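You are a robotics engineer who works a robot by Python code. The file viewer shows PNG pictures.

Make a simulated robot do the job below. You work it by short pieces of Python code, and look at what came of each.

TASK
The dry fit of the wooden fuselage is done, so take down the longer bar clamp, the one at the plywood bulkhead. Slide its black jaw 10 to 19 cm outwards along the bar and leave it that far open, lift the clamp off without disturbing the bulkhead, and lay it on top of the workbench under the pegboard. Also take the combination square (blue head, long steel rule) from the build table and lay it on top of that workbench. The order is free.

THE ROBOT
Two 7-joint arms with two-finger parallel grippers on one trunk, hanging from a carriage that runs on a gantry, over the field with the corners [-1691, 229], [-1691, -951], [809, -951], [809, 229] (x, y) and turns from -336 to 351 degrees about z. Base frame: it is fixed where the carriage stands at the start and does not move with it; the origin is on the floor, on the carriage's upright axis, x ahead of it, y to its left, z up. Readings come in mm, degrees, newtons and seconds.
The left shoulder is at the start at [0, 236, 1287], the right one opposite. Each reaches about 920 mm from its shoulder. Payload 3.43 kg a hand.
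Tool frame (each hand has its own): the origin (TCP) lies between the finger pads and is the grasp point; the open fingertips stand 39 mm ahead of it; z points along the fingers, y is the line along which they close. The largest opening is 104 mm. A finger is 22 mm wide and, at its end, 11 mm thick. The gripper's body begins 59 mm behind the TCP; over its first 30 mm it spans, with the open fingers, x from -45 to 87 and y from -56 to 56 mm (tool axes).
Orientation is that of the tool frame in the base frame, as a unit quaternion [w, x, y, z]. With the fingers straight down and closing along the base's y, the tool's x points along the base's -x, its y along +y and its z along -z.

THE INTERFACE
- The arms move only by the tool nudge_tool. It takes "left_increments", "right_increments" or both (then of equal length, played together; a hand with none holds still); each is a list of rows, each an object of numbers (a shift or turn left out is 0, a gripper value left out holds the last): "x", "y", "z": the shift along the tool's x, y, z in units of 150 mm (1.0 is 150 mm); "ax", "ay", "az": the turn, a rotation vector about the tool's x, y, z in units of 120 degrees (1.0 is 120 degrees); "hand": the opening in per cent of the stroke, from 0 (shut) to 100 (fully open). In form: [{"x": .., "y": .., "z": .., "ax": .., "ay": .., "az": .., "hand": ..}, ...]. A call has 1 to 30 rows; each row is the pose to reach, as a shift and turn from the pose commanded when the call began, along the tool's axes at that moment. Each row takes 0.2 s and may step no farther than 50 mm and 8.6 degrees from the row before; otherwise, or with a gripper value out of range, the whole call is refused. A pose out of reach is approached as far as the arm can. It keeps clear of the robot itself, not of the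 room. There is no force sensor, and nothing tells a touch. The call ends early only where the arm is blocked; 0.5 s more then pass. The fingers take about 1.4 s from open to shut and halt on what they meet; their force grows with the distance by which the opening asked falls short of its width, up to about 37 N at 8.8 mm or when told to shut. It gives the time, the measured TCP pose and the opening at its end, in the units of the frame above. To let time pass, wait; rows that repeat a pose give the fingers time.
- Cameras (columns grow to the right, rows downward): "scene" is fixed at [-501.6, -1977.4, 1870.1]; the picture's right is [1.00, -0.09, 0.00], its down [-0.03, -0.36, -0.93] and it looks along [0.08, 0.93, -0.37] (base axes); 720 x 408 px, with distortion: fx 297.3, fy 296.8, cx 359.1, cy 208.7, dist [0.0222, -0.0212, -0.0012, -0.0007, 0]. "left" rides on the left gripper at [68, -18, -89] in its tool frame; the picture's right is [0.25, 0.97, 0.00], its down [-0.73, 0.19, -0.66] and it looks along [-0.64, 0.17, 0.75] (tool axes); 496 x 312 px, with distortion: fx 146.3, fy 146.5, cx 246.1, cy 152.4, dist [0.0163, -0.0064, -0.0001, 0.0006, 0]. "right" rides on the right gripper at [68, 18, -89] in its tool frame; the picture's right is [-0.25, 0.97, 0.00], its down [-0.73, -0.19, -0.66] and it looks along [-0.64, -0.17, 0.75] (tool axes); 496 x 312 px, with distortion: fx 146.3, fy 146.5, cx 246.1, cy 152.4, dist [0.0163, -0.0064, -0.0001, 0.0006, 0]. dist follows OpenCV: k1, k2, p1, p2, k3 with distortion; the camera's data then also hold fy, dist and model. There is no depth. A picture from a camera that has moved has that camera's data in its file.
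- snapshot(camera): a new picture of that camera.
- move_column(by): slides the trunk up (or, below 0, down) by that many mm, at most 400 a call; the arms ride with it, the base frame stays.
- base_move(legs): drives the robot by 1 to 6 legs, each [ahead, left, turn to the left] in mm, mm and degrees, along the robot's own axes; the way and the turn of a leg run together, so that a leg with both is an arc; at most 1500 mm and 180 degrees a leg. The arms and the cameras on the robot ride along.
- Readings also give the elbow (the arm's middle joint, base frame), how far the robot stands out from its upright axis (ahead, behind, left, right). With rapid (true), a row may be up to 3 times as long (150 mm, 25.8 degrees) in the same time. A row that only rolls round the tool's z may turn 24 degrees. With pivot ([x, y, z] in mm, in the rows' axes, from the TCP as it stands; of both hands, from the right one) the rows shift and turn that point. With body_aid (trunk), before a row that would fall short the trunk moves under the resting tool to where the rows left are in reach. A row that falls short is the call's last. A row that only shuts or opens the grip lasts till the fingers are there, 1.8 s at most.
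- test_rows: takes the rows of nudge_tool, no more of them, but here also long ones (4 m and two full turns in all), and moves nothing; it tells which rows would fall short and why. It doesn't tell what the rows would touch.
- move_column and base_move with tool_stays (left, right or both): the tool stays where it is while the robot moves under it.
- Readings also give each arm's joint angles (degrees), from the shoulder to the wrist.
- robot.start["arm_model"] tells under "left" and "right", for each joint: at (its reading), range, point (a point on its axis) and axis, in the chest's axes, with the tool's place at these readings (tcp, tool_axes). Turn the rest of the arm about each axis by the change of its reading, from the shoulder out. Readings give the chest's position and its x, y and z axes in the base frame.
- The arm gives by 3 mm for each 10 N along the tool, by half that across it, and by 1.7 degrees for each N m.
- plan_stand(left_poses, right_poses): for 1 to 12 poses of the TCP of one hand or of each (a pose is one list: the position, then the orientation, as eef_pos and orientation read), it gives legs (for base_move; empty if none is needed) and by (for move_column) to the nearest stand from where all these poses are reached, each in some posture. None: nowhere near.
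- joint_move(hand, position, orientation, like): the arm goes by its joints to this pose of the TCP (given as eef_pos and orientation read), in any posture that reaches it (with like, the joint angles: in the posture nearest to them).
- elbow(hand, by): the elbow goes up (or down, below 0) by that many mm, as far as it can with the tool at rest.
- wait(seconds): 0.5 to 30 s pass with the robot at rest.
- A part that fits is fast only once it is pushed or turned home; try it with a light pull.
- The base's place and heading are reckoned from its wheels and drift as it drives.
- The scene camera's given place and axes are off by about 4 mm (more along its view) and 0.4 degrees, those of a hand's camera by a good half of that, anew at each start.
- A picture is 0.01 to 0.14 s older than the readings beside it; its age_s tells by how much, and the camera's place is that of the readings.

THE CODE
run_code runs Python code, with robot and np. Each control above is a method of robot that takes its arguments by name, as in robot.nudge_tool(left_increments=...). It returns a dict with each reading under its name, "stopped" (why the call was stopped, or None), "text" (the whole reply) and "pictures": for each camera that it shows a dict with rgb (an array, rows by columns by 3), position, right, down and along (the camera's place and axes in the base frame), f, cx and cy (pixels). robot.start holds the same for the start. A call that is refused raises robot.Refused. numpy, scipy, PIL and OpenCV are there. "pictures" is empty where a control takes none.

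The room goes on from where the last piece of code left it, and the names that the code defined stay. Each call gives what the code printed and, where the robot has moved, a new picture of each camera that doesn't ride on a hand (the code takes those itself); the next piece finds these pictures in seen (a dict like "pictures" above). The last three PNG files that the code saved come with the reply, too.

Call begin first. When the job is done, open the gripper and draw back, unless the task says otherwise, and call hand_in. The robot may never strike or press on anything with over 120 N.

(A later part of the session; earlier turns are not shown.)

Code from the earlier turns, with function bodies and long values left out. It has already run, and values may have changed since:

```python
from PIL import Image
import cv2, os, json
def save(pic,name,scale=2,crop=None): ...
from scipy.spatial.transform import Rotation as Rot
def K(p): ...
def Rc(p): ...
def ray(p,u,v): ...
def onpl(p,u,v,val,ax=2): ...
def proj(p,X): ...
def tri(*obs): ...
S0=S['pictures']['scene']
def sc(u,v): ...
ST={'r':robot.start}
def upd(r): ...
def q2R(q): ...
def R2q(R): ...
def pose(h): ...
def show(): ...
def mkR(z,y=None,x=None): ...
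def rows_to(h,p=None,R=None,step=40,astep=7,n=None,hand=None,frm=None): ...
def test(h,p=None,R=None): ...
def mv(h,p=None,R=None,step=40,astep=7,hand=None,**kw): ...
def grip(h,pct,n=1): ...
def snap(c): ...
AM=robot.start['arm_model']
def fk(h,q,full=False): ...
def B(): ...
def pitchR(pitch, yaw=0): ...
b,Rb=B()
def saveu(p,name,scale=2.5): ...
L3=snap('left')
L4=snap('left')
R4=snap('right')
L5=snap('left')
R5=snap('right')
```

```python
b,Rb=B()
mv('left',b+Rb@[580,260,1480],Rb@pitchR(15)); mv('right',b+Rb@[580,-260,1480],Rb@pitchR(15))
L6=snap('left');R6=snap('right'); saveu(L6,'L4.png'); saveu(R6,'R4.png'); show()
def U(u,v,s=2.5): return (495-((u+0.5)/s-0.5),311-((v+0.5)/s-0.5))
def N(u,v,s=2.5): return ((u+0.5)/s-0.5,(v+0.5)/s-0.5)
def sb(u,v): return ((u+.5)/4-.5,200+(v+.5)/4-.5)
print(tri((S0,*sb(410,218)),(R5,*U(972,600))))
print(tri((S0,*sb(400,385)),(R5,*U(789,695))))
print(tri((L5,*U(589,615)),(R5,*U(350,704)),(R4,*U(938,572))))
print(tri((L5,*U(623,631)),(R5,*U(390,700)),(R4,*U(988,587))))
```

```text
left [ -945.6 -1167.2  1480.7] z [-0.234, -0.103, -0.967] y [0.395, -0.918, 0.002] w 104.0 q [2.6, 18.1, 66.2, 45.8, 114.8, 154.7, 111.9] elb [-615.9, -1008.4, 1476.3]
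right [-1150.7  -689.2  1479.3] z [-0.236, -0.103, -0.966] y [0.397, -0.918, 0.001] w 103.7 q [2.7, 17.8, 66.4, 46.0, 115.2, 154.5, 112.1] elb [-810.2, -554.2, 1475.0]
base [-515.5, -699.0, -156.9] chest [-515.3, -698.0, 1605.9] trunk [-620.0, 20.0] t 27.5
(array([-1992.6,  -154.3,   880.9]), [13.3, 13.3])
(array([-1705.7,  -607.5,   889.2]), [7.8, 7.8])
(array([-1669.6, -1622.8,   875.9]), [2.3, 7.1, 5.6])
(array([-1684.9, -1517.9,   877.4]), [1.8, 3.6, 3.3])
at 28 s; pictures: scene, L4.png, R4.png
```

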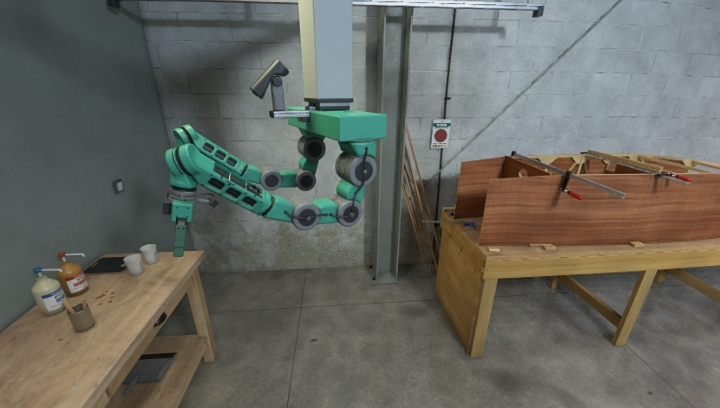

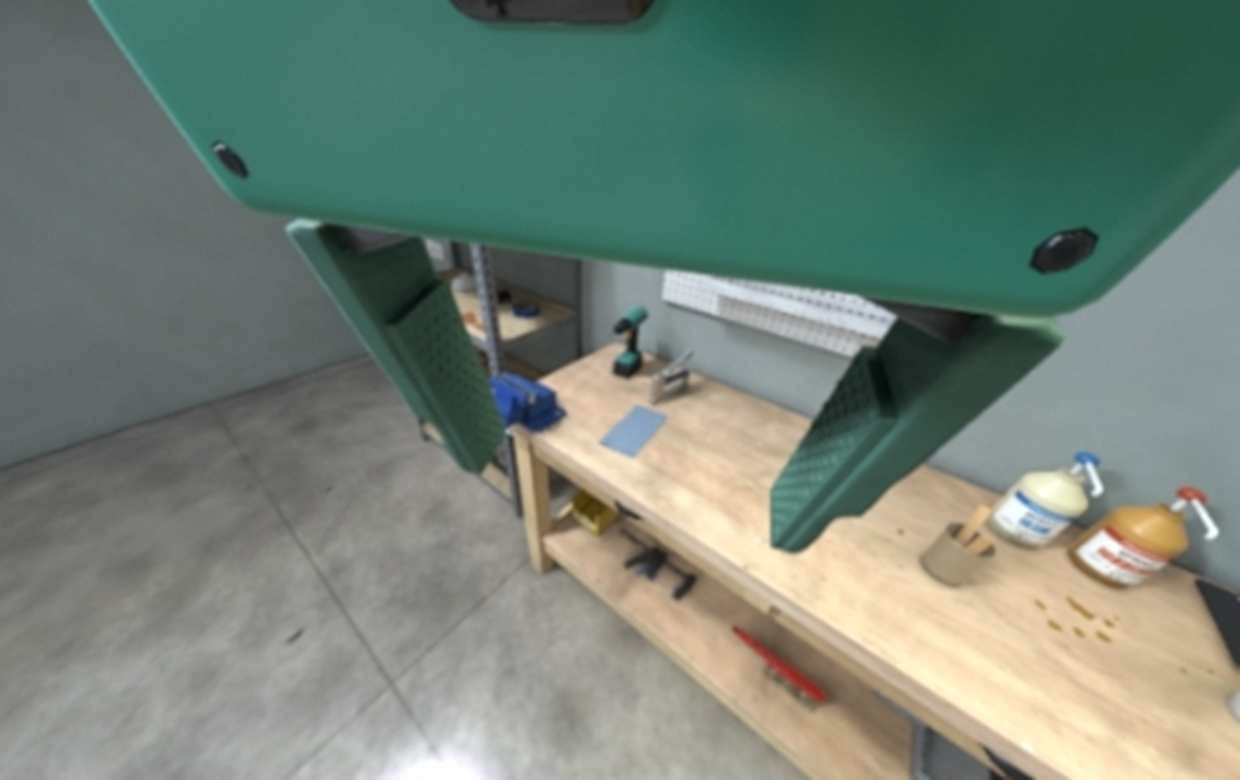

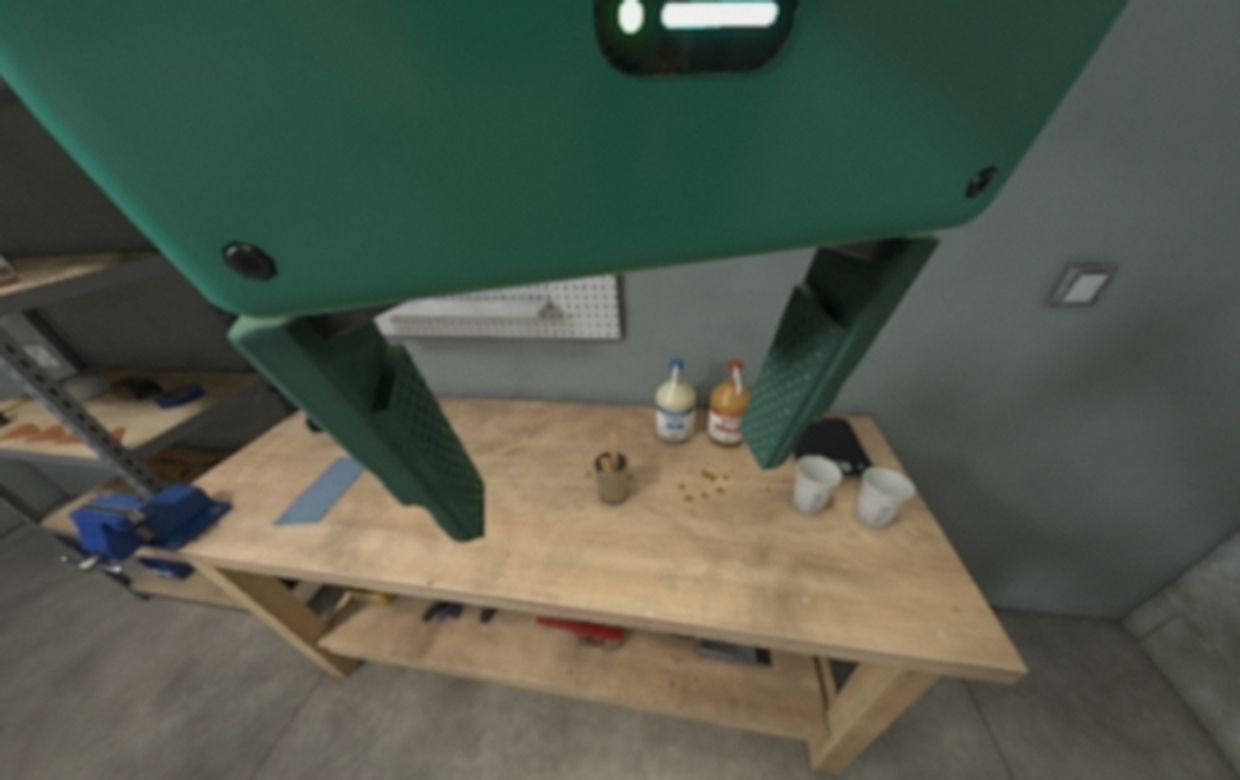

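```python
from PIL import ImageDraw
def ortho(p,o,ua,va,ur,vr,res,grid=100,name=None):
    # image right = ua (range ur), image down = va (range vr); plane through o
    us=np.arange(ur[0],ur[1],res);vs=np.arange(vr[0],vr[1],res)
    UU,VV=np.meshgrid(us,vs); X=np.array(o,float)+UU[...,None]*np.array(ua,float)+VV[...,None]*np.array(va,float)
    c=(X-p['position'])@Rc(p).T; z=np.where(c[...,2]>1,c[...,2],np.nan); x=c[...,0]/z;y=c[...,1]/z
    k1,k2,p1,p2,k3=p['dist']; r2=x*x+y*y; f=1+k1*r2+k2*r2*r2
    xd=x*f+2*p1*x*y+p2*(r2+2*x*x); yd=y*f+p1*(r2+2*y*y)+2*p2*x*y
    mx=np.where(r2<5.5,xd*p['f']+p['cx'],-10); my=np.where(r2<5.5,yd*p['fy']+p['cy'],-10)
    im=cv2.remap(p['rgb'],np.nan_to_num(mx,nan=-10).astype('f4'),np.nan_to_num(my,nan=-10).astype('f4'),cv2.INTER_CUBIC)
    im=Image.fromarray(im)
    if grid:
        d=ImageDraw.Draw(im,'RGBA')
        su=sum(ua);sv=sum(va)
        for u in np.arange(np.ceil(ur[0]/grid)*grid,ur[1],grid):
            a=(u-ur[0])/res; d.line([a,0,a,im.height],fill=(255,255,0,70)); d.text((a+2,2),str(int(round(u*np.sign(su)))),fill=(255,255,0,255))
        for v in np.arange(np.ceil(vr[0]/grid)*grid,vr[1],grid):
            a=(v-vr[0])/res; d.line([0,a,im.width,a],fill=(255,255,0,70)); d.text((2,a+2),str(int(round(v*np.sign(sv)))),fill=(255,255,0,255))
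    if name: im.save(name)
    return im
def stack(ims,name,vert=True):
    if vert:
        W=max(i.width for i in ims);H=sum(i.height for i in ims)
    else:
        W=sum(i.width for i in ims);H=max(i.height for i in ims)
    o=Image.new('RGB',(W,H));a=0
    for i in ims:
        o.paste(i,(0,a) if vert else (a,0)); a+=i.height if vert else i.width
    o.save(name)
for pr in [((L6,*U(637,405)),(R4,*U(938,572))),((L6,*U(1080,607)),(R6,*U(709,474))),((L6,*U(900,532)),(R6,*U(588,475))),((L6,*U(632,457)),(R6,*U(277,523)))]: print(tri(*pr))
stack([ortho(p,[0,0,880],[0,1,0],[1,0,0],(-2200,0),(-2100,-1250),1.6) for p in (L6,R6)],'map.png')
```

```text
(array([-1666.9, -1621. ,   874.1]), [2.9, 2.9])
(array([-1706.1,  -607.4,   882.5]), [3.6, 3.6])
(array([-1675.2,  -902. ,   880.5]), [4.1, 4.1])
(array([-1392.3, -1442.1,   980.2]), [12.2, 12.2])
at 28 s; pictures: map.png
```

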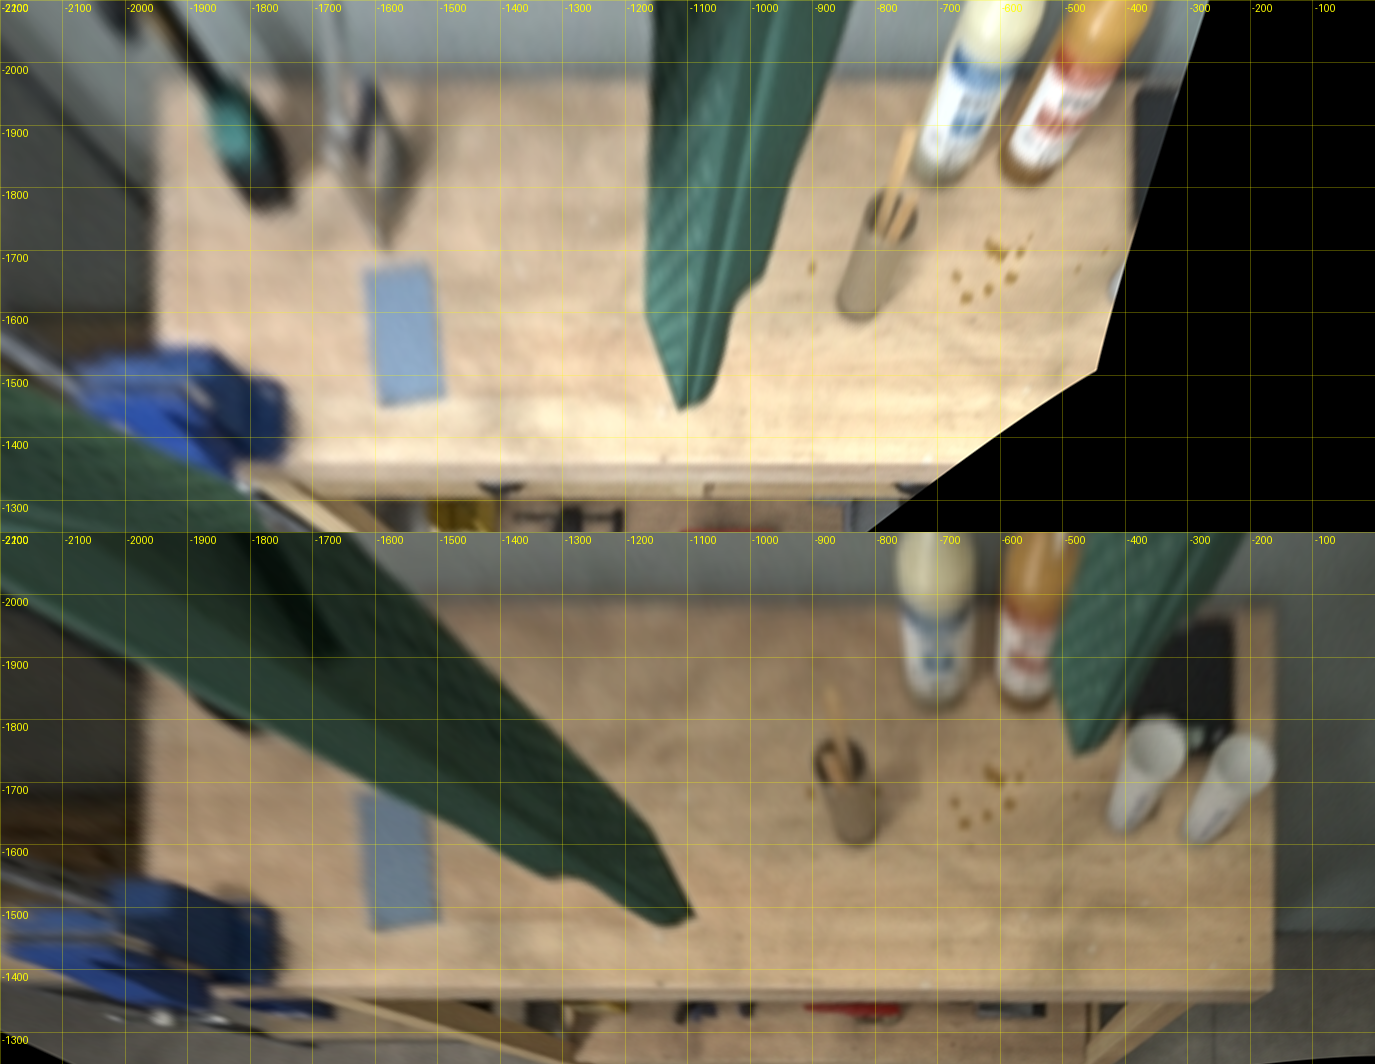

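```python
b,Rb=B()
mv('left',b+Rb@[600,236,1560],Rb@pitchR(30)); mv('right',b+Rb@[600,-236,1560],Rb@pitchR(30))
def goto(x,y,a,**kw):
    b,Rb=B(); d=Rb.T@(np.array([x,y,0.])-b); da=a-ST['r']['robot x, y, heading'][2]
    legs=[]
    if np.linalg.norm(d)>1: legs.append([float(d[0]),float(d[1]),0])
    if abs(da)>0.2: legs.append([0,0,float(da)])
    return upd(robot.base_move(legs=legs,**kw))
r=upd(robot.base_move(legs=[[0,0,156.9]])); show()
r=goto(50,-350,0); show()
L7=snap('left');R7=snap('right'); saveu(L7,'L4.png'); saveu(R7,'R4.png')
```

```text
mv right err [-2.5  2.3 -0.6] 0.3
 allow a turn about the tool's z of: [60.0, -300.0]
trunk travel left (down, up): [-620.0, 20.0]
robot x, y, heading: [-515.5, -699.0, -156.9]
stands out: [631.0, 94.0, 307.0, 307.0]
chest position: [-515.5, -698.1, 1605.9]
chest axes: [[-0.9183, -0.396, 0.0], [0.396, -0.9183, 0.0], [0.0, 0.0, 1.0]]
left [  89.9 -474.8 1559.5] z [0.5, -0.016, -0.866] y [0.026, 1.0, -0.003] w 104.0 q [0.2, 23.6, 59.3, 58.5, 122.7, 145.0, 122.1] elb [-280.0, -467.6, 1476.1]
right [  79.6 -949.3 1559.5] z [0.5, -0.012, -0.866] y [0.019, 1.0, -0.003] w 103.7 q [0.3, 23.0, 60.1, 58.2, 122.1, 145.0, 121.8] elb [-290.3, -938.5, 1477.2]
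base [-516.8, -700.8, -1.4] chest [-515.4, -698.1, 1605.9] trunk [-620.0, 20.0] t 36.5
left [ 656.8 -100.2 1559.8] z [0.5, -0.003, -0.866] y [-0.001, 1.0, -0.004] w 104.0 q [0.2, 23.6, 59.3, 58.5, 122.7, 145.0, 122.1] elb [287.5, -105.8, 1476.7]
right [ 659.4 -576.3 1561. ] z [0.5, 0.0, -0.866] y [-0.007, 1.0, -0.004] w 103.7 q [0.3, 23.0, 60.1, 58.2, 122.1, 145.0, 121.8] elb [285.2, -575.6, 1475.0]
base [56.2, -340.4, 0.3] chest [56.4, -340.5, 1606.2] trunk [-620.0, 20.0] t 40.7
at 41 s; pictures: scene, L4.png, R4.png
```

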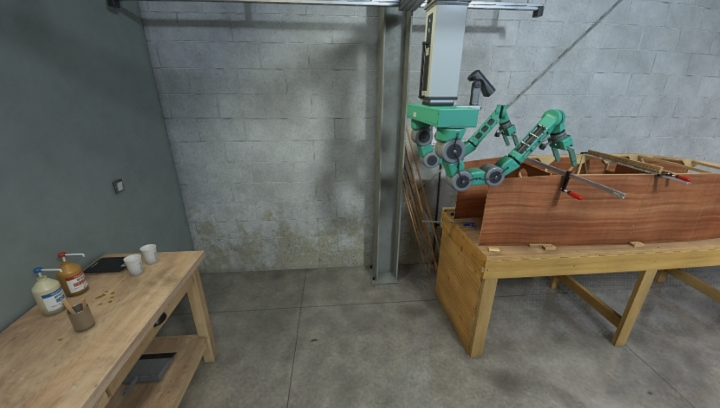

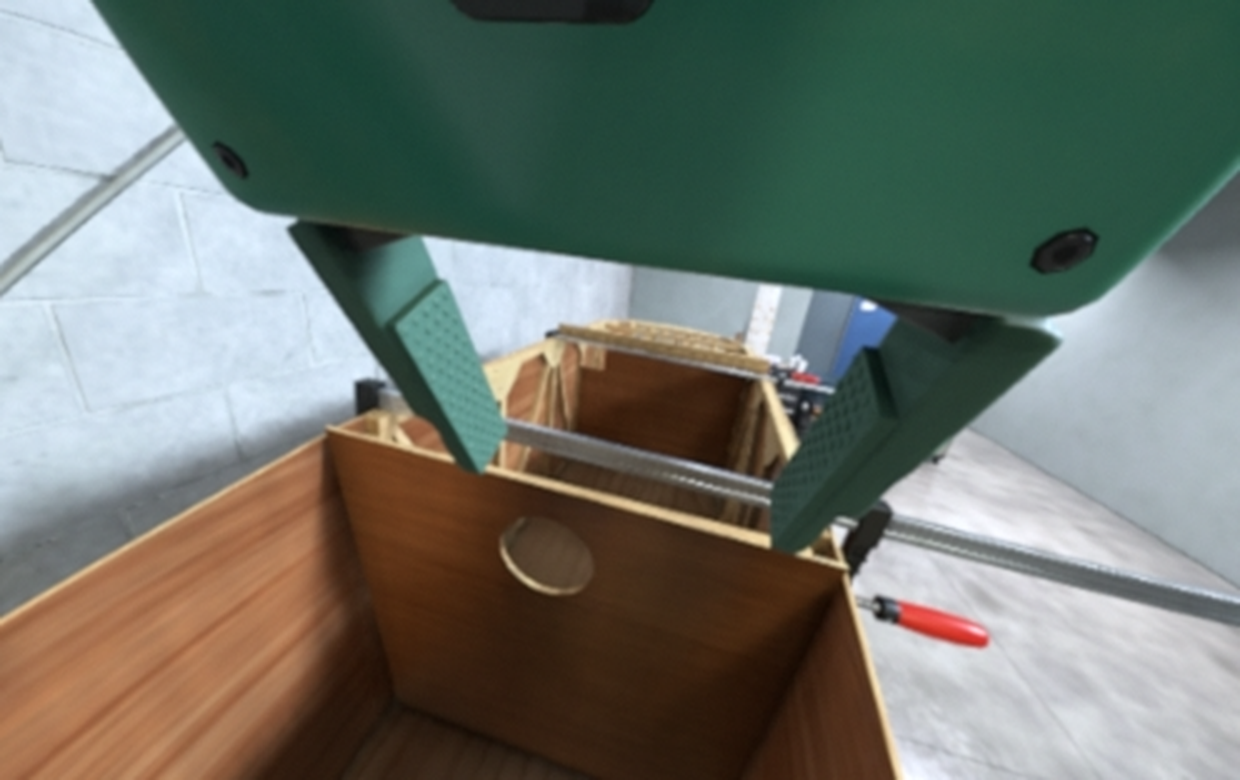

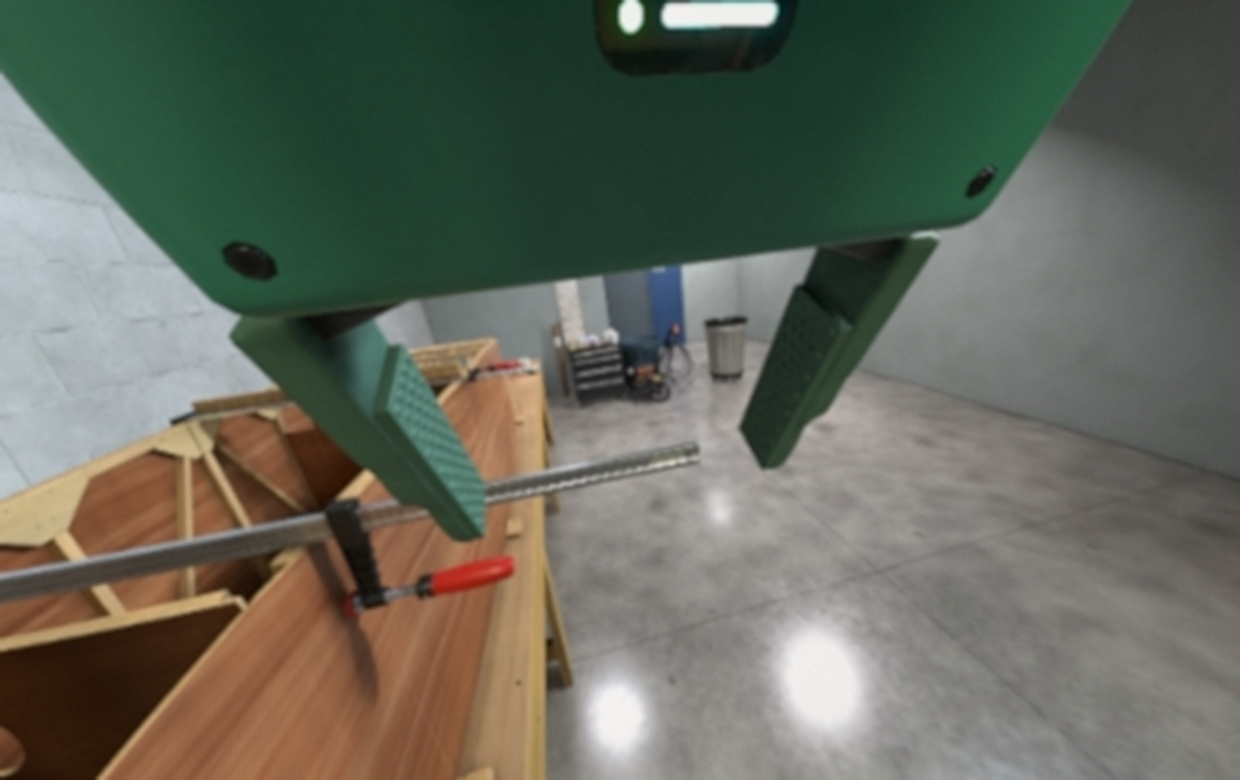

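```python
print('handle tip',tri((L7,*U(988,638)),(R7,*U(513,566))))
print('jaw top',tri((L7,*U(886,503)),(R7,*U(343,502))))
print('collar',tri((L7,*U(885,609)),(R7,*U(426,587))))
print('bulk corner',tri((L7,*U(845,570)),(R7,*U(243,604))))
print('bar end',tri((S0,*sc(1018,345)),(R7,*U(697,453))))
print('far jaw',tri((S0,*sc(575,166)),(L7,*U(369,381))))
print('far bulk',tri((S0,*sc(543,184)),(L7,*U(329,430))))
# second views
mv('right',[760,-450,1540],pitchR(20)); mv('left',[760,-60,1560],pitchR(20)); show()
L8=snap('left');R8=snap('right'); saveu(L8,'L4.png'); saveu(R8,'R4.png')
```

```text
handle tip (array([ 915.8, -468.6, 1294.9]), [1.8, 1.8])
jaw top (array([ 919.5, -331.6, 1418.5]), [1.7, 1.7])
collar (array([ 919.8, -372.8, 1293.4]), [2.0, 2.0])
bulk corner (array([ 845.8, -280.1, 1385.1]), [1.8, 1.8])
bar end (array([ 925.8, -704. , 1386.6]), [3.1, 3.1])
far jaw (array([ 917.6,  264.1, 1429.7]), [3.0, 3.0])
far bulk (array([ 839.5,  235.5, 1402.1]), [3.7, 3.7])
left [ 760.9  -60.9 1558.9] z [0.339, -0.006, -0.941] y [-0.001, 1.0, -0.006] w 104.0 q [3.7, 60.7, 32.5, 30.4, 134.2, 131.0, 129.1] elb [357.3, -83.1, 1583.8]
right [ 760.4 -450.9 1537.5] z [0.344, -0.0, -0.939] y [0.002, 1.0, 0.0] w 103.7 q [-11.0, 59.9, 28.3, 34.4, 129.7, 129.0, 143.5] elb [356.7, -515.1, 1569.4]
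base [56.3, -340.3, 0.3] chest [57.1, -339.6, 1616.0] trunk [-620.0, 20.0] t 43.3
at 43 s; pictures: scene, L4.png, R4.png
```

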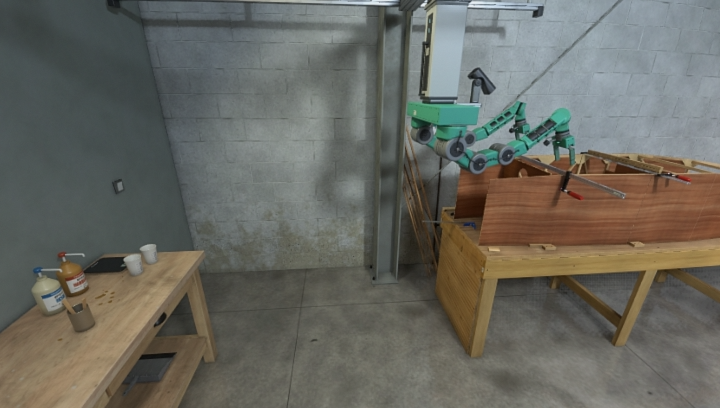

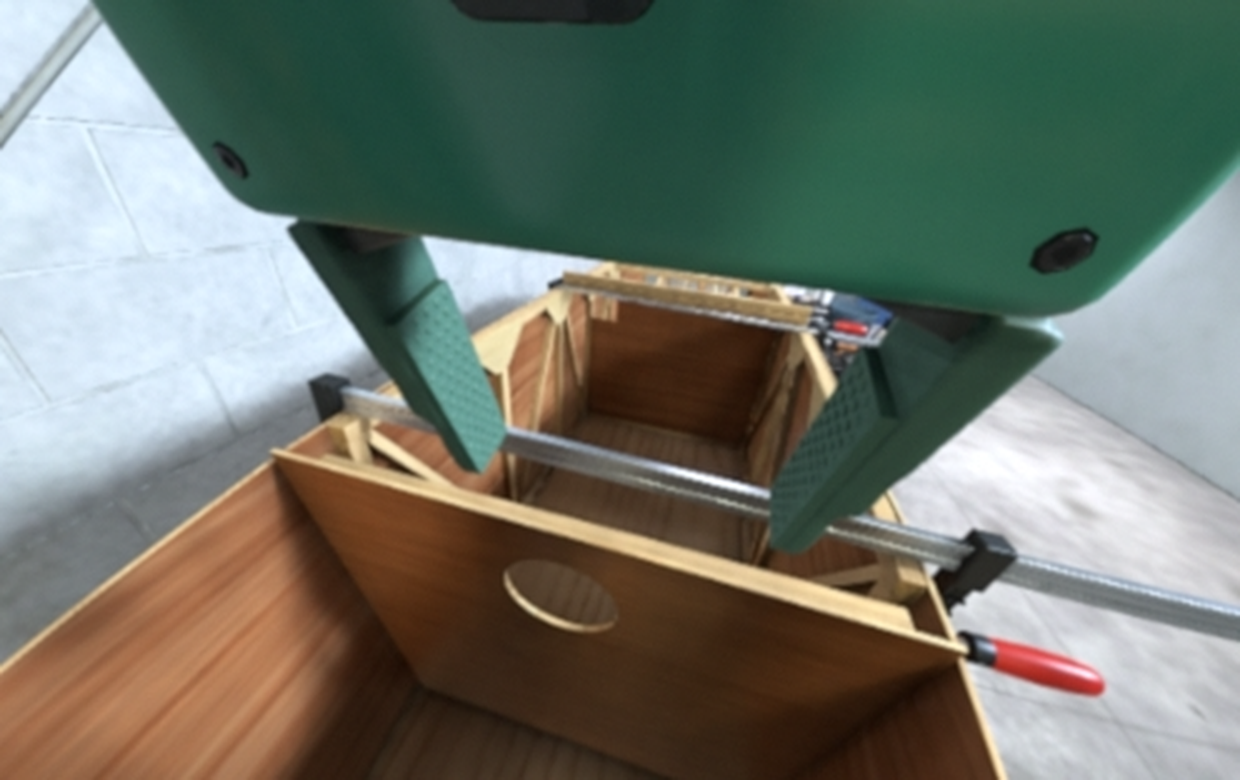

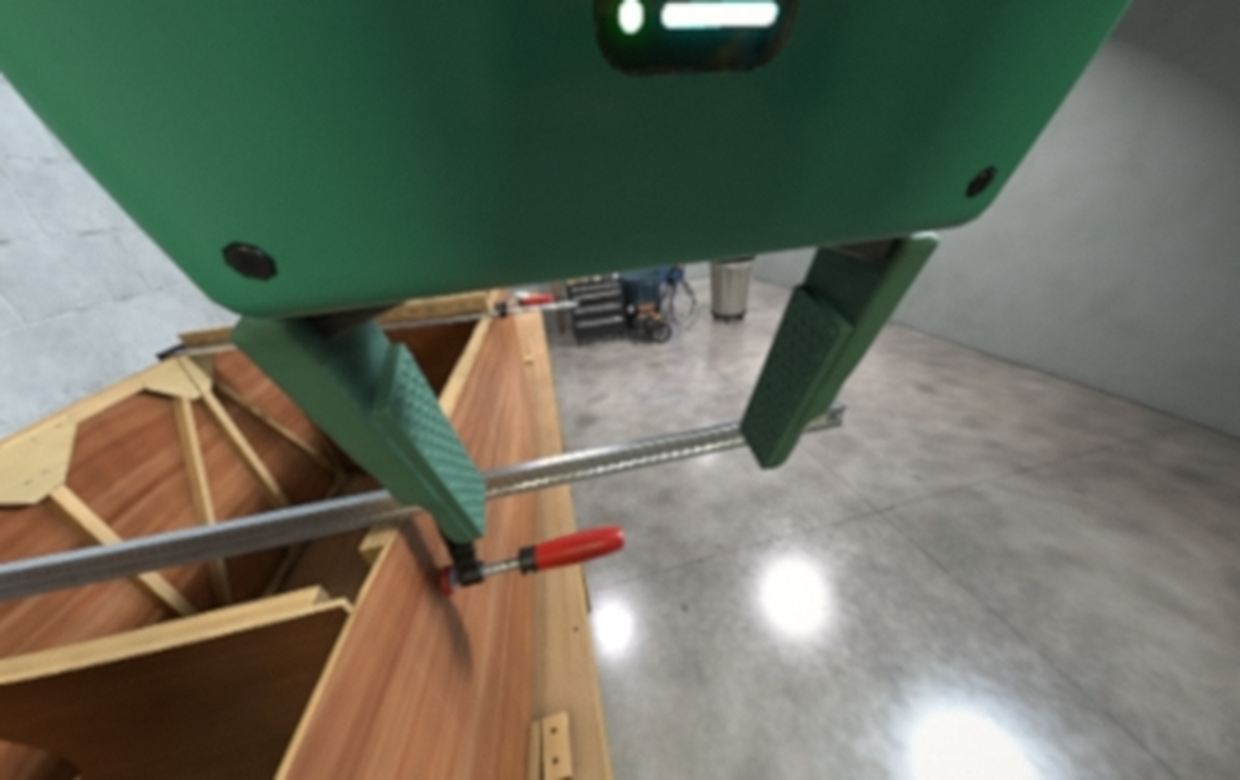

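```python
mv('right',[770,-470,1400],pitchR(40)); show()
R9=snap('right'); saveu(R9,'R4.png')
stack([ortho(p,[920,0,0],[0,-1,0],[0,0,-1],(-320,760),(-1460,-1250),0.75,grid=50) for p in (L7,L8,R7,R8,R9)],'map.png')
```

```text
mv right err [0.  1.4 4.6] 0.4
joints allow a turn about the tool's z of: [10.0, -340.0]
trunk travel left (down, up): [-629.0, 11.0]
robot x, y, heading: [56.4, -340.3, 0.3]
stands out: [745.0, 94.0, 341.0, 318.0]
chest position: [57.3, -339.6, 1615.6]
chest axes: [[1.0, 0.0063, 0.0002], [-0.0063, 1.0, 0.0], [-0.0002, 0.0, 1.0]]
left [ 761.6  -62.  1560.9] z [0.344, -0.005, -0.939] y [-0.003, 1.0, -0.007] w 104.0 q [3.7, 60.3, 32.9, 30.8, 134.1, 131.0, 129.1] elb [355.8, -82.4, 1583.6]
right [ 770.  -468.6 1404.6] z [0.64, -0.0, -0.769] y [0.005, 1.0, 0.004] w 103.7 q [-10.1, 29.8, 26.5, 62.9, 144.2, 95.8, 160.5] elb [290.3, -534.0, 1417.2]
base [56.4, -340.3, 0.3] chest [57.3, -339.6, 1615.6] trunk [-629.0, 11.0] t 44.7
at 45 s; pictures: scene, R4.png, map.png
```

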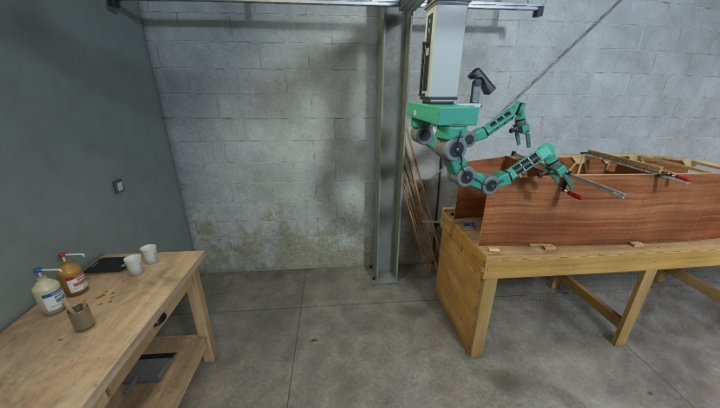

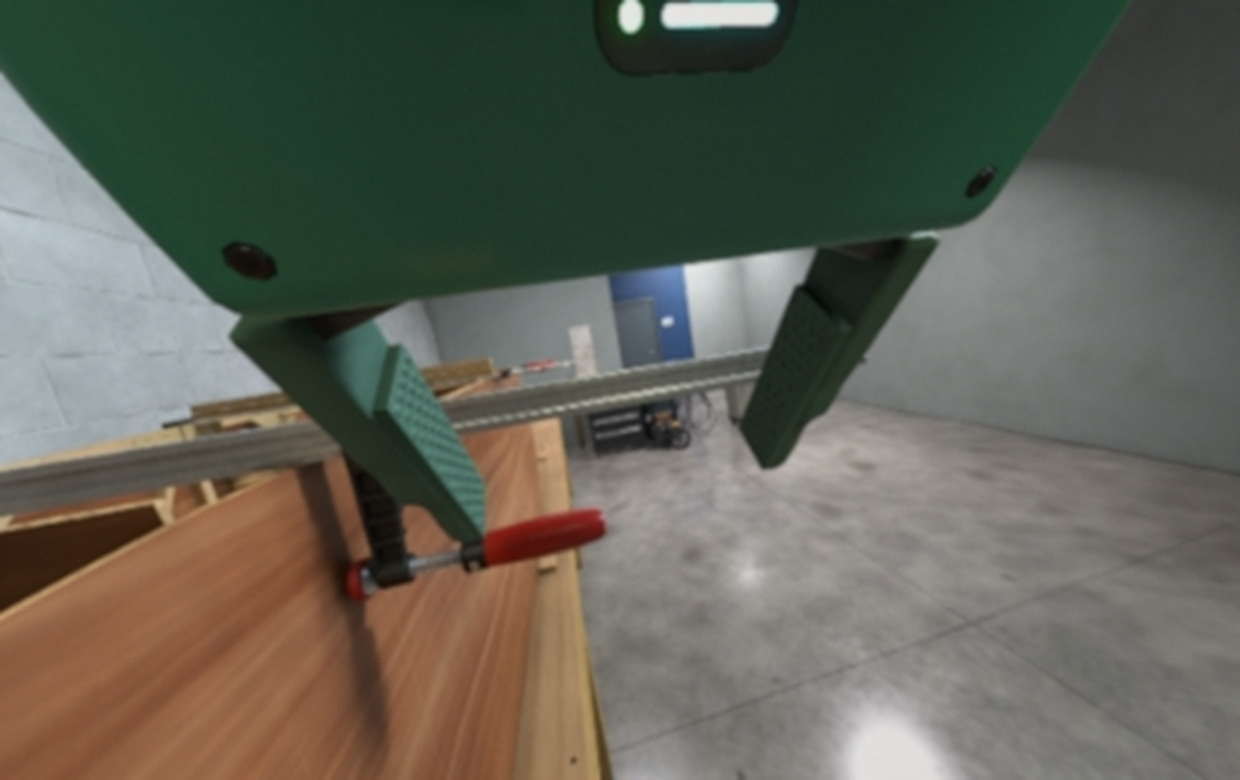

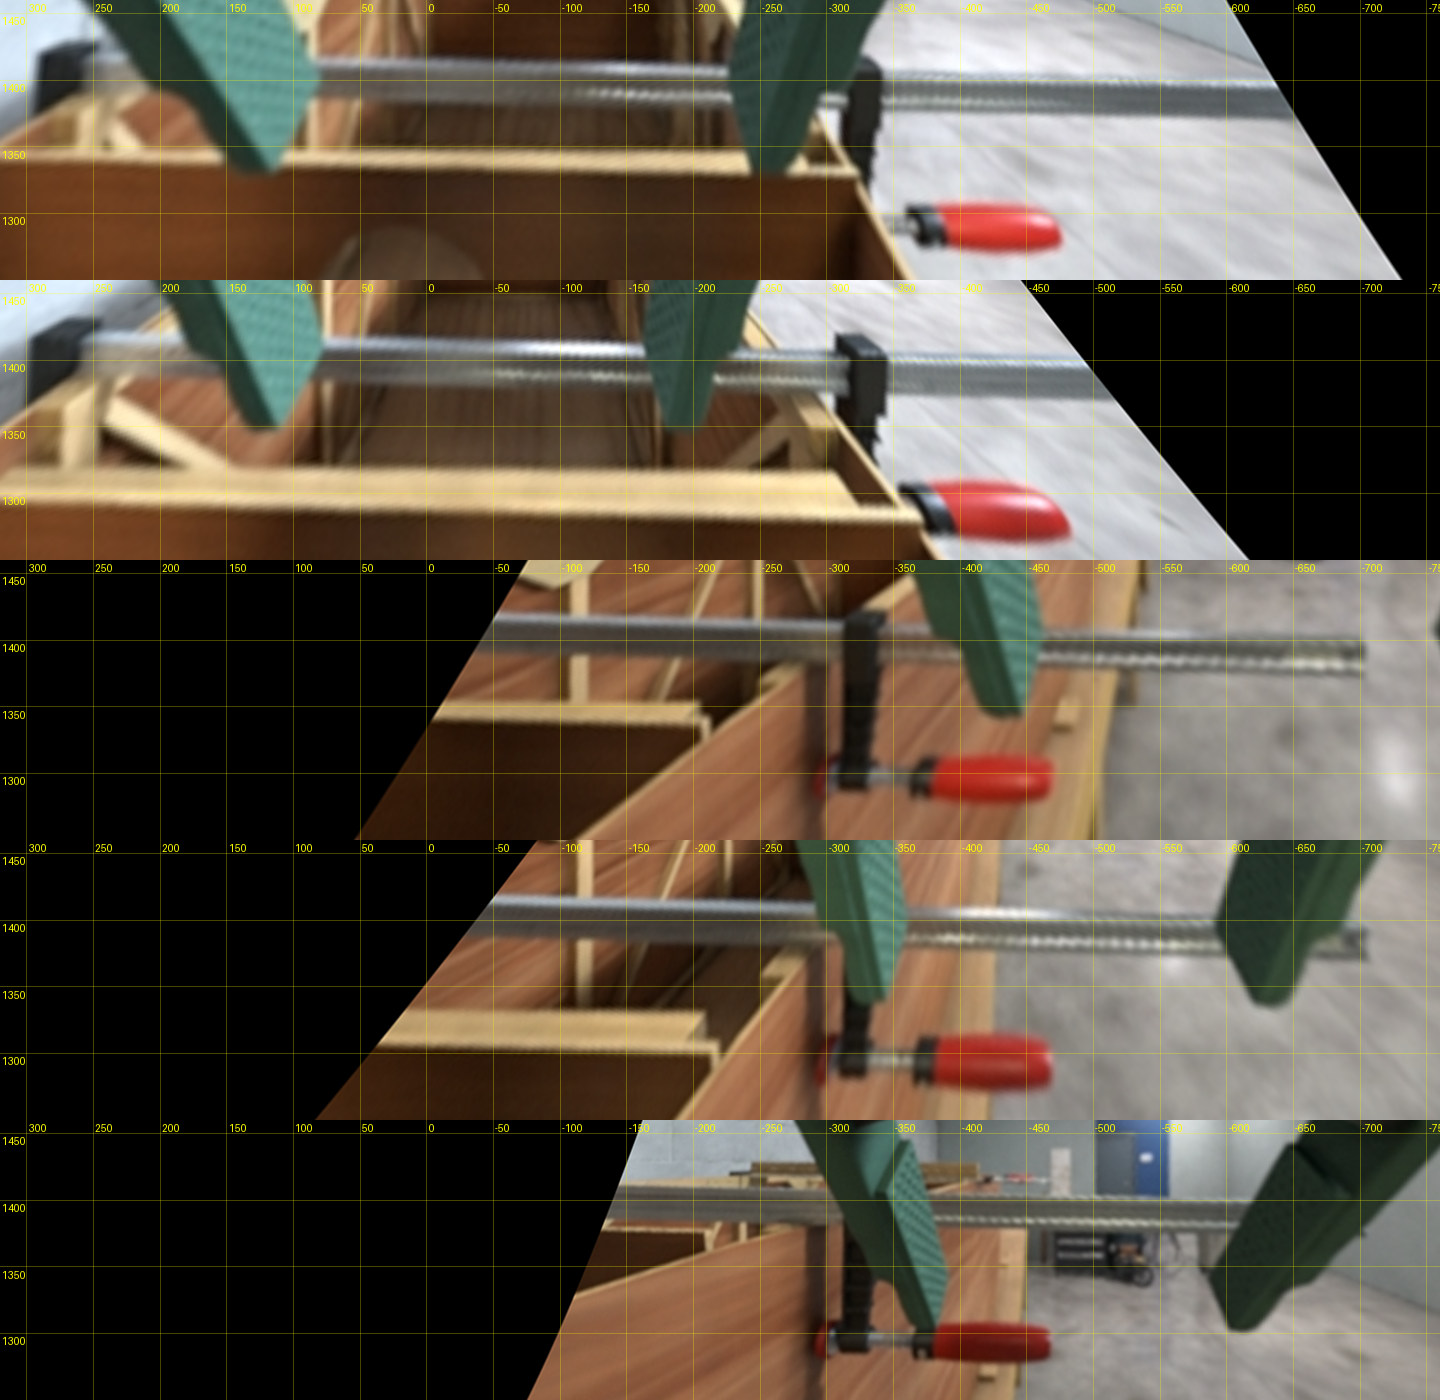

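```python
from scipy.optimize import least_squares
def toolcam(p,h,pose_=None):
    P,R=pose_ if pose_ else pose(h); q=dict(p); q['position']=R.T@(p['position']-P)
    for k in('right','down','along'): q[k]=R.T@p[k]
    return q
Rt=toolcam(R9,'right'); print(Rt['position'])
for nm,uv,y in [('padtip',(741,430),-52),('padtip2',(763,467),-52),('padbase',(802,285),-52),('padbase2',(843,327),-52),('o padtip',(486,487),52),('o padtip2',(484,535),52),('o base',(392,345),52),('o base2',(375,409),52)]:
    print(nm,onpl(Rt,*U(*uv),y,1))
def ik(h,P,R,q0=None,chest=None,hd=None,wm=0.02):
    r=ST['r']; c=np.array(r['chest position'] if chest is None else chest,float); a=r['robot x, y, heading'][2] if hd is None else hd
    Rb=Rot.from_euler('z',a,degrees=True).as_matrix(); Pc=Rb.T@(np.array(P,float)-c); Rcx=Rb.T@R
    rg=np.array(AM[h]['range']); mid=rg.mean(1); hw=(rg[:,1]-rg[:,0])/2
    q0=np.clip(np.array(r[h+'_joint angles'] if q0 is None else q0,float),rg[:,0]+.1,rg[:,1]-.1)
    def f(q):
        p,Rr=fk(h,q); u,_,vt=np.linalg.svd(Rr); Rr=u@vt
        return np.r_[p-Pc,Rot.from_matrix(Rr.T@Rcx).as_rotvec(degrees=True)*3,wm*50*((q-mid)/hw)**4]
    s=least_squares(f,q0,bounds=(rg[:,0],rg[:,1]),max_nfev=60); e=f(s.x)
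    p,Rr,pts,_=fk(h,s.x,True)
    return s.x,round(float(np.linalg.norm(e[:6])),1),(pts@Rb.T+c)
RLd=mkR([0,0,-1],x=[0,1,0]); RRd=mkR([0,0,-1],x=[0,-1,0])
for bx in (250,300,350,400):
    for z in (1400,1480,1560):
        q,e,pts=ik('left',[920,-20,z],RLd,chest=[bx,-250,1616],hd=0,q0=[0,50,30,30,130,130,40])
        q2,e2,pts2=ik('right',[920,-400,z],RRd,chest=[bx,-250,1616],hd=0,q0=[0,50,30,30,130,130,40])
        print(bx,z,q,e,pts[2:4,2],'|',q2,e2)
```

```text
[ 68.1  15.1 -89.5]
padtip [ -3.4 -52.   29.2]
padtip2 [ 14.1 -52.   28.8]
padbase [ -3.1 -52.  -36. ]
padbase2 [ 14.3 -52.  -35.4]
o padtip [-15.6  52.   49.5]
o padtip2 [ 6.2 52.  46.2]
o base [-11.4  52.  -30.8]
o base2 [  9.7  52.  -31.5]
250 1400 [ -0.5  56.3  23.1  28.7 127.3 138.3  37.8] 0.0 [1526.4 1533.5] | [ -7.3  59.4  18.6  29.6 127.9 137.4  45.2] 0.0
250 1480 [ -0.5  64.7  26.   21.6 120.6 147.1  31.1] 0.0 [1546.9 1586.3] | [ -7.3  67.7  21.5  22.6 121.5 145.9  38.8] 0.0
250 1560 [ -0.5  79.7  19.3  16.1 114.9 153.9  25.4] 0.0 [1587.  1649.2] | [ -7.3  83.4  13.3  17.6 116.5 152.   33.8] 0.0
300 1400 [ -0.6  34.7  53.   23.4 122.7 144.4  33.2] 0.0 [1483.1 1514.1] | [ -7.9  36.9  50.1  23.8 123.1 143.8  41. ] 0.0
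300 1480 [ -0.6  43.8  56.6  15.2 113.5 155.5  24. ] 0.0 [1499.4 1565.6] | [ -7.9  45.9  53.6  15.8 114.2 154.7  32.1] 0.0
300 1560 [ -0.6  58.1  55.6   4.3 105.7 164.   16.2] 0.0 [1530.7 1630.3] | [ -7.9  60.   52.    6.1 105.7 164.   23.6] 0.0
350 1400 [ -0.6  17.2  73.4  22.6 118.9 149.1  29.5] 0.0 [1461.6 1500.8] | [ -8.6  19.3  71.3  22.2 119.5 148.4  38.1] 0.0
350 1480 [ -0.6  27.2  78.8  11.5 107.5 162.1  18.1] 0.0 [1472.3 1553.1] | [ -8.6  29.3  76.3  11.8 108.3 161.2  26.9] 0.0
350 1560 [ -0.6  37.4  82.8   2.  105.7 164.   16.3] 13.3 [1487.5 1601.2] | [ -8.6  39.9  79.8   2.  105.7 164.   24.3] 11.8
400 1400 [ -0.7   0.8  85.1  30.5 111.2 158.1  21.8] 0.0 [1454.4 1480.3] | [ -9.4   3.   83.9  29.1 112.5 156.6  31.9] 0.0
400 1480 [ -0.7  11.2  95.   13.3 105.7 164.   16.4] 9.3 [1457.4 1538.5] | [ -9.4  13.8  95.    9.6 105.7 164.   25.1] 3.4
400 1560 [ -0.7  26.6  95.    2.  105.7 164.   16.4] 31.5 [1471.5 1588.2] | [ -9.4  26.7  95.    2.  105.7 164.   25.1] 26.2
at 45 s; pictures: none, as the robot has not moved
```

```python
mv('right',[700,-570,1540],pitchR(10))
mv('right',[700,-570,1540],RRd)
mv('left',[700,-104,1540],RLd); show()
r=goto(270,-250,0); r=upd(robot.wait(seconds=1)); show()
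L10=snap('left');R10=snap('right'); save(L10,'L.png',2.5); save(R10,'R.png',2.5)
print(toolcam(L10,'left')['position'],toolcam(R10,'right')['position'])
```

```text
mv right err [-3.   0.6 -2.2] 0.3
joints allow a turn about the tool's z of: [60.0, -300.0]
trunk travel left (down, up): [-629.0, 11.0]
robot x, y, heading: [56.4, -340.3, 0.3]
stands out: [730.0, 94.0, 341.0, 307.0]
chest position: [57.6, -339.9, 1626.0]
chest axes: [[1.0, 0.0062, 0.0001], [-0.0062, 1.0, 0.0], [-0.0001, 0.0, 1.0]]
left [ 700.4 -101.1 1539.9] z [-0.001, 0.004, -1.0] y [1.0, -0.003, -0.001] w 104.0 q [-0.2, 63.2, 43.3, 9.4, 112.3, 156.5, 22.2] elb [345.2, -105.0, 1626.9]
right [ 701.2 -569.6 1540.5] z [-0.003, -0.003, -1.0] y [-1.0, -0.003, 0.003] w 103.7 q [-0.2, 63.3, 44.0, 8.1, 113.5, 155.4, 23.9] elb [349.2, -572.7, 1625.2]
base [56.4, -340.3, 0.3] chest [57.0, -340.4, 1616.0] trunk [-634.0, 6.0] t 52.9
left [ 919.2  -17.1 1540. ] z [-0.003, 0.003, -1.0] y [1.0, -0.008, -0.003] w 104.0 q [-0.2, 63.2, 43.2, 9.3, 112.3, 156.5, 22.4] elb [561.0, -14.3, 1622.1]
right [ 916.7 -484.9 1540.4] z [-0.001, -0.001, -1.0] y [-1.0, 0.007, 0.001] w 103.7 q [-0.2, 63.2, 44.1, 8.1, 113.5, 155.4, 23.9] elb [561.0, -485.6, 1625.2]
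base [272.8, -248.7, -0.1] chest [274.1, -249.0, 1615.1] trunk [-628.0, 12.0] t 55.8
[ 68.3 -18.4 -88.8] [ 68.2  18.5 -88.7]
at 56 s; pictures: scene, L.png, R.png
```

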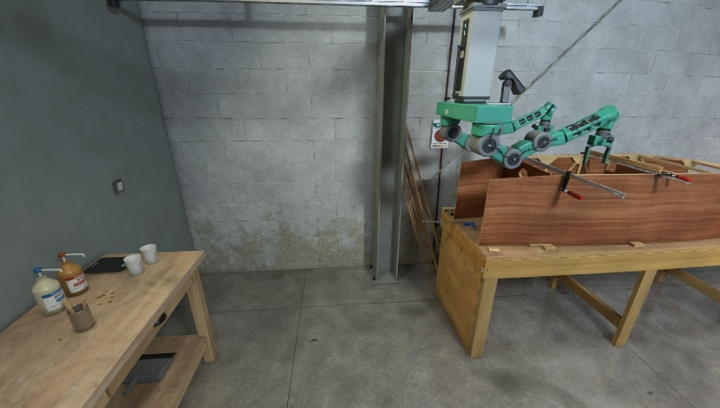

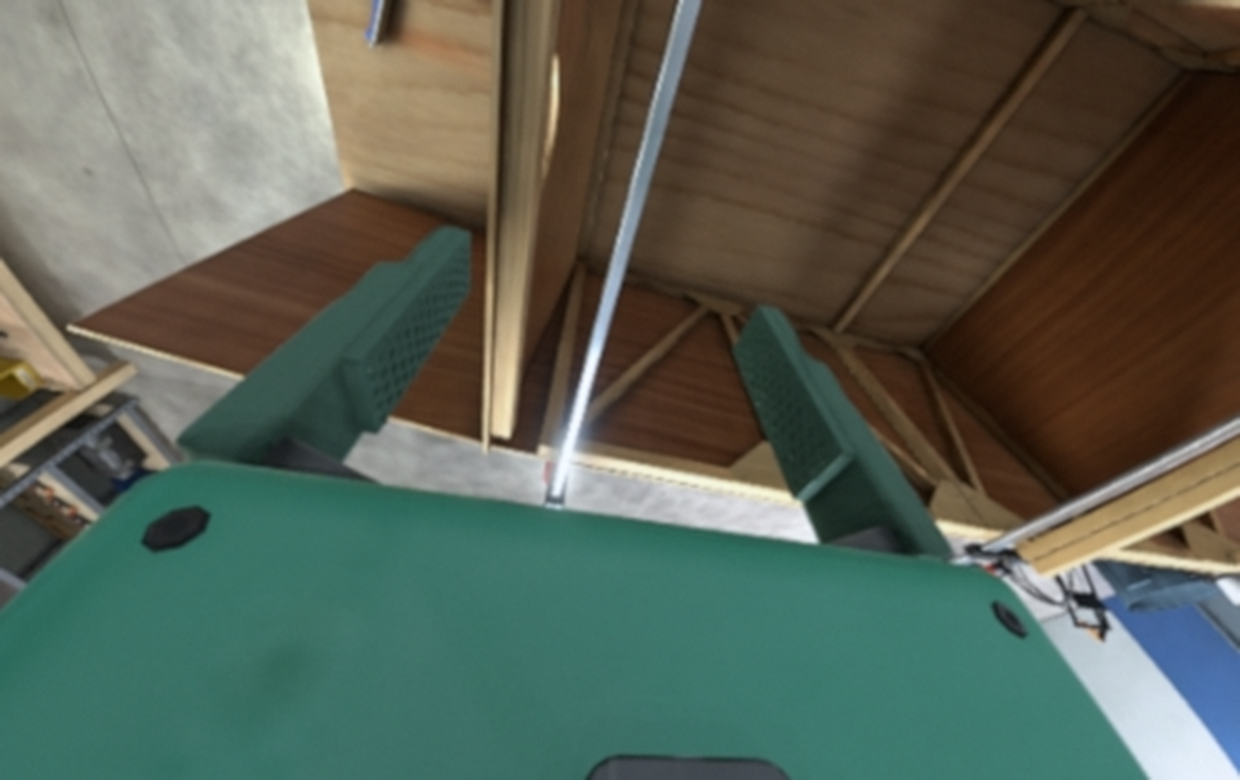

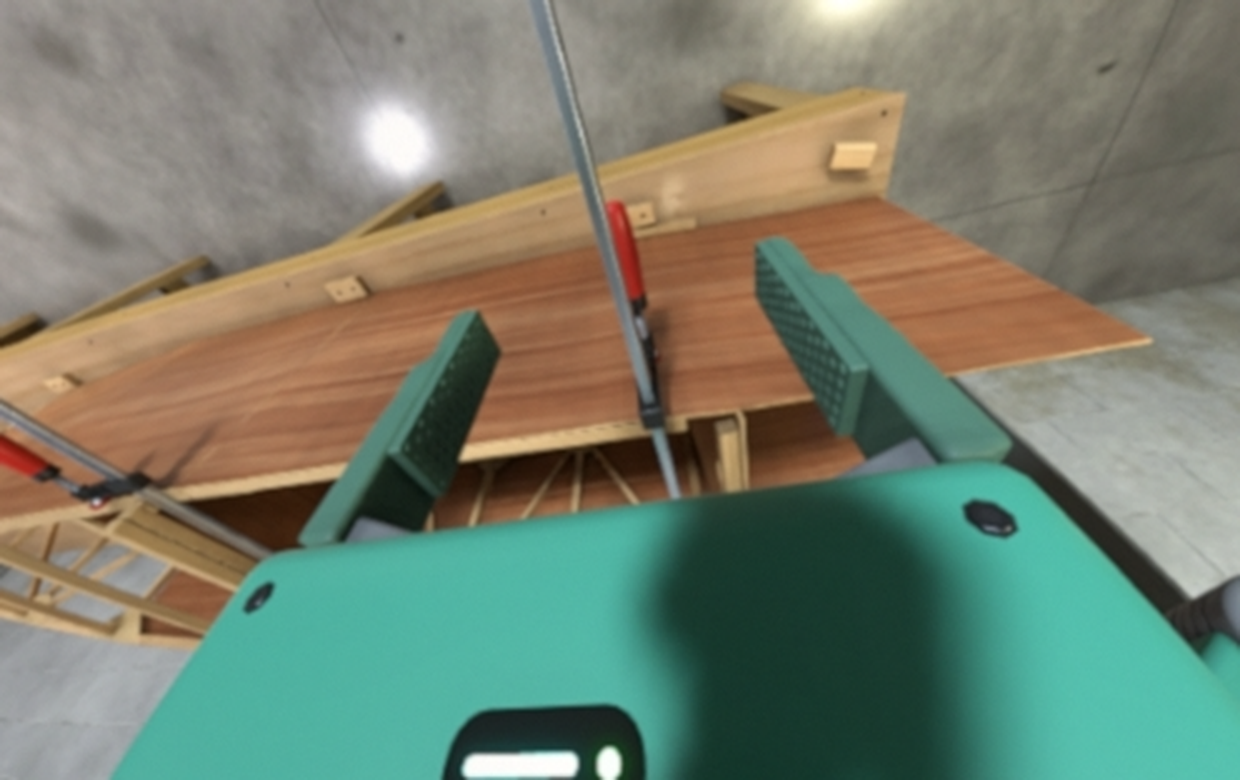

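```python
def settle(t=0.5): return upd(robot.wait(seconds=t))
mv('right',[920,-345,1490],RRd); mv('left',[920,-20,1490],RLd); settle(); show()
L11=snap('left');R11=snap('right'); save(R11,'R.png',2.5)
stack([ortho(p,[0,0,1407],[0,-1,0],[-1,0,0],(-150,650),(-990,-820),0.55,grid=20) for p in (L10,L11,R10,R11)],'map.png')
```

```text
left [ 918.5  -21.  1489.6] z [-0.001, -0.001, -1.0] y [1.0, -0.0, -0.001] w 104.0 q [-0.3, 54.3, 43.1, 17.6, 115.4, 153.6, 25.7] elb [562.5, -18.2, 1580.3]
right [ 918.5 -346.2 1491.4] z [-0.003, -0.003, -1.0] y [-1.0, -0.003, 0.003] w 103.7 q [-12.4, 61.6, 32.1, 20.3, 116.4, 151.9, 38.5] elb [566.9, -423.1, 1585.6]
base [272.8, -248.7, -0.1] chest [274.1, -249.0, 1615.1] trunk [-628.0, 12.0] t 59.2
at 59 s; pictures: scene, R.png, map.png
```

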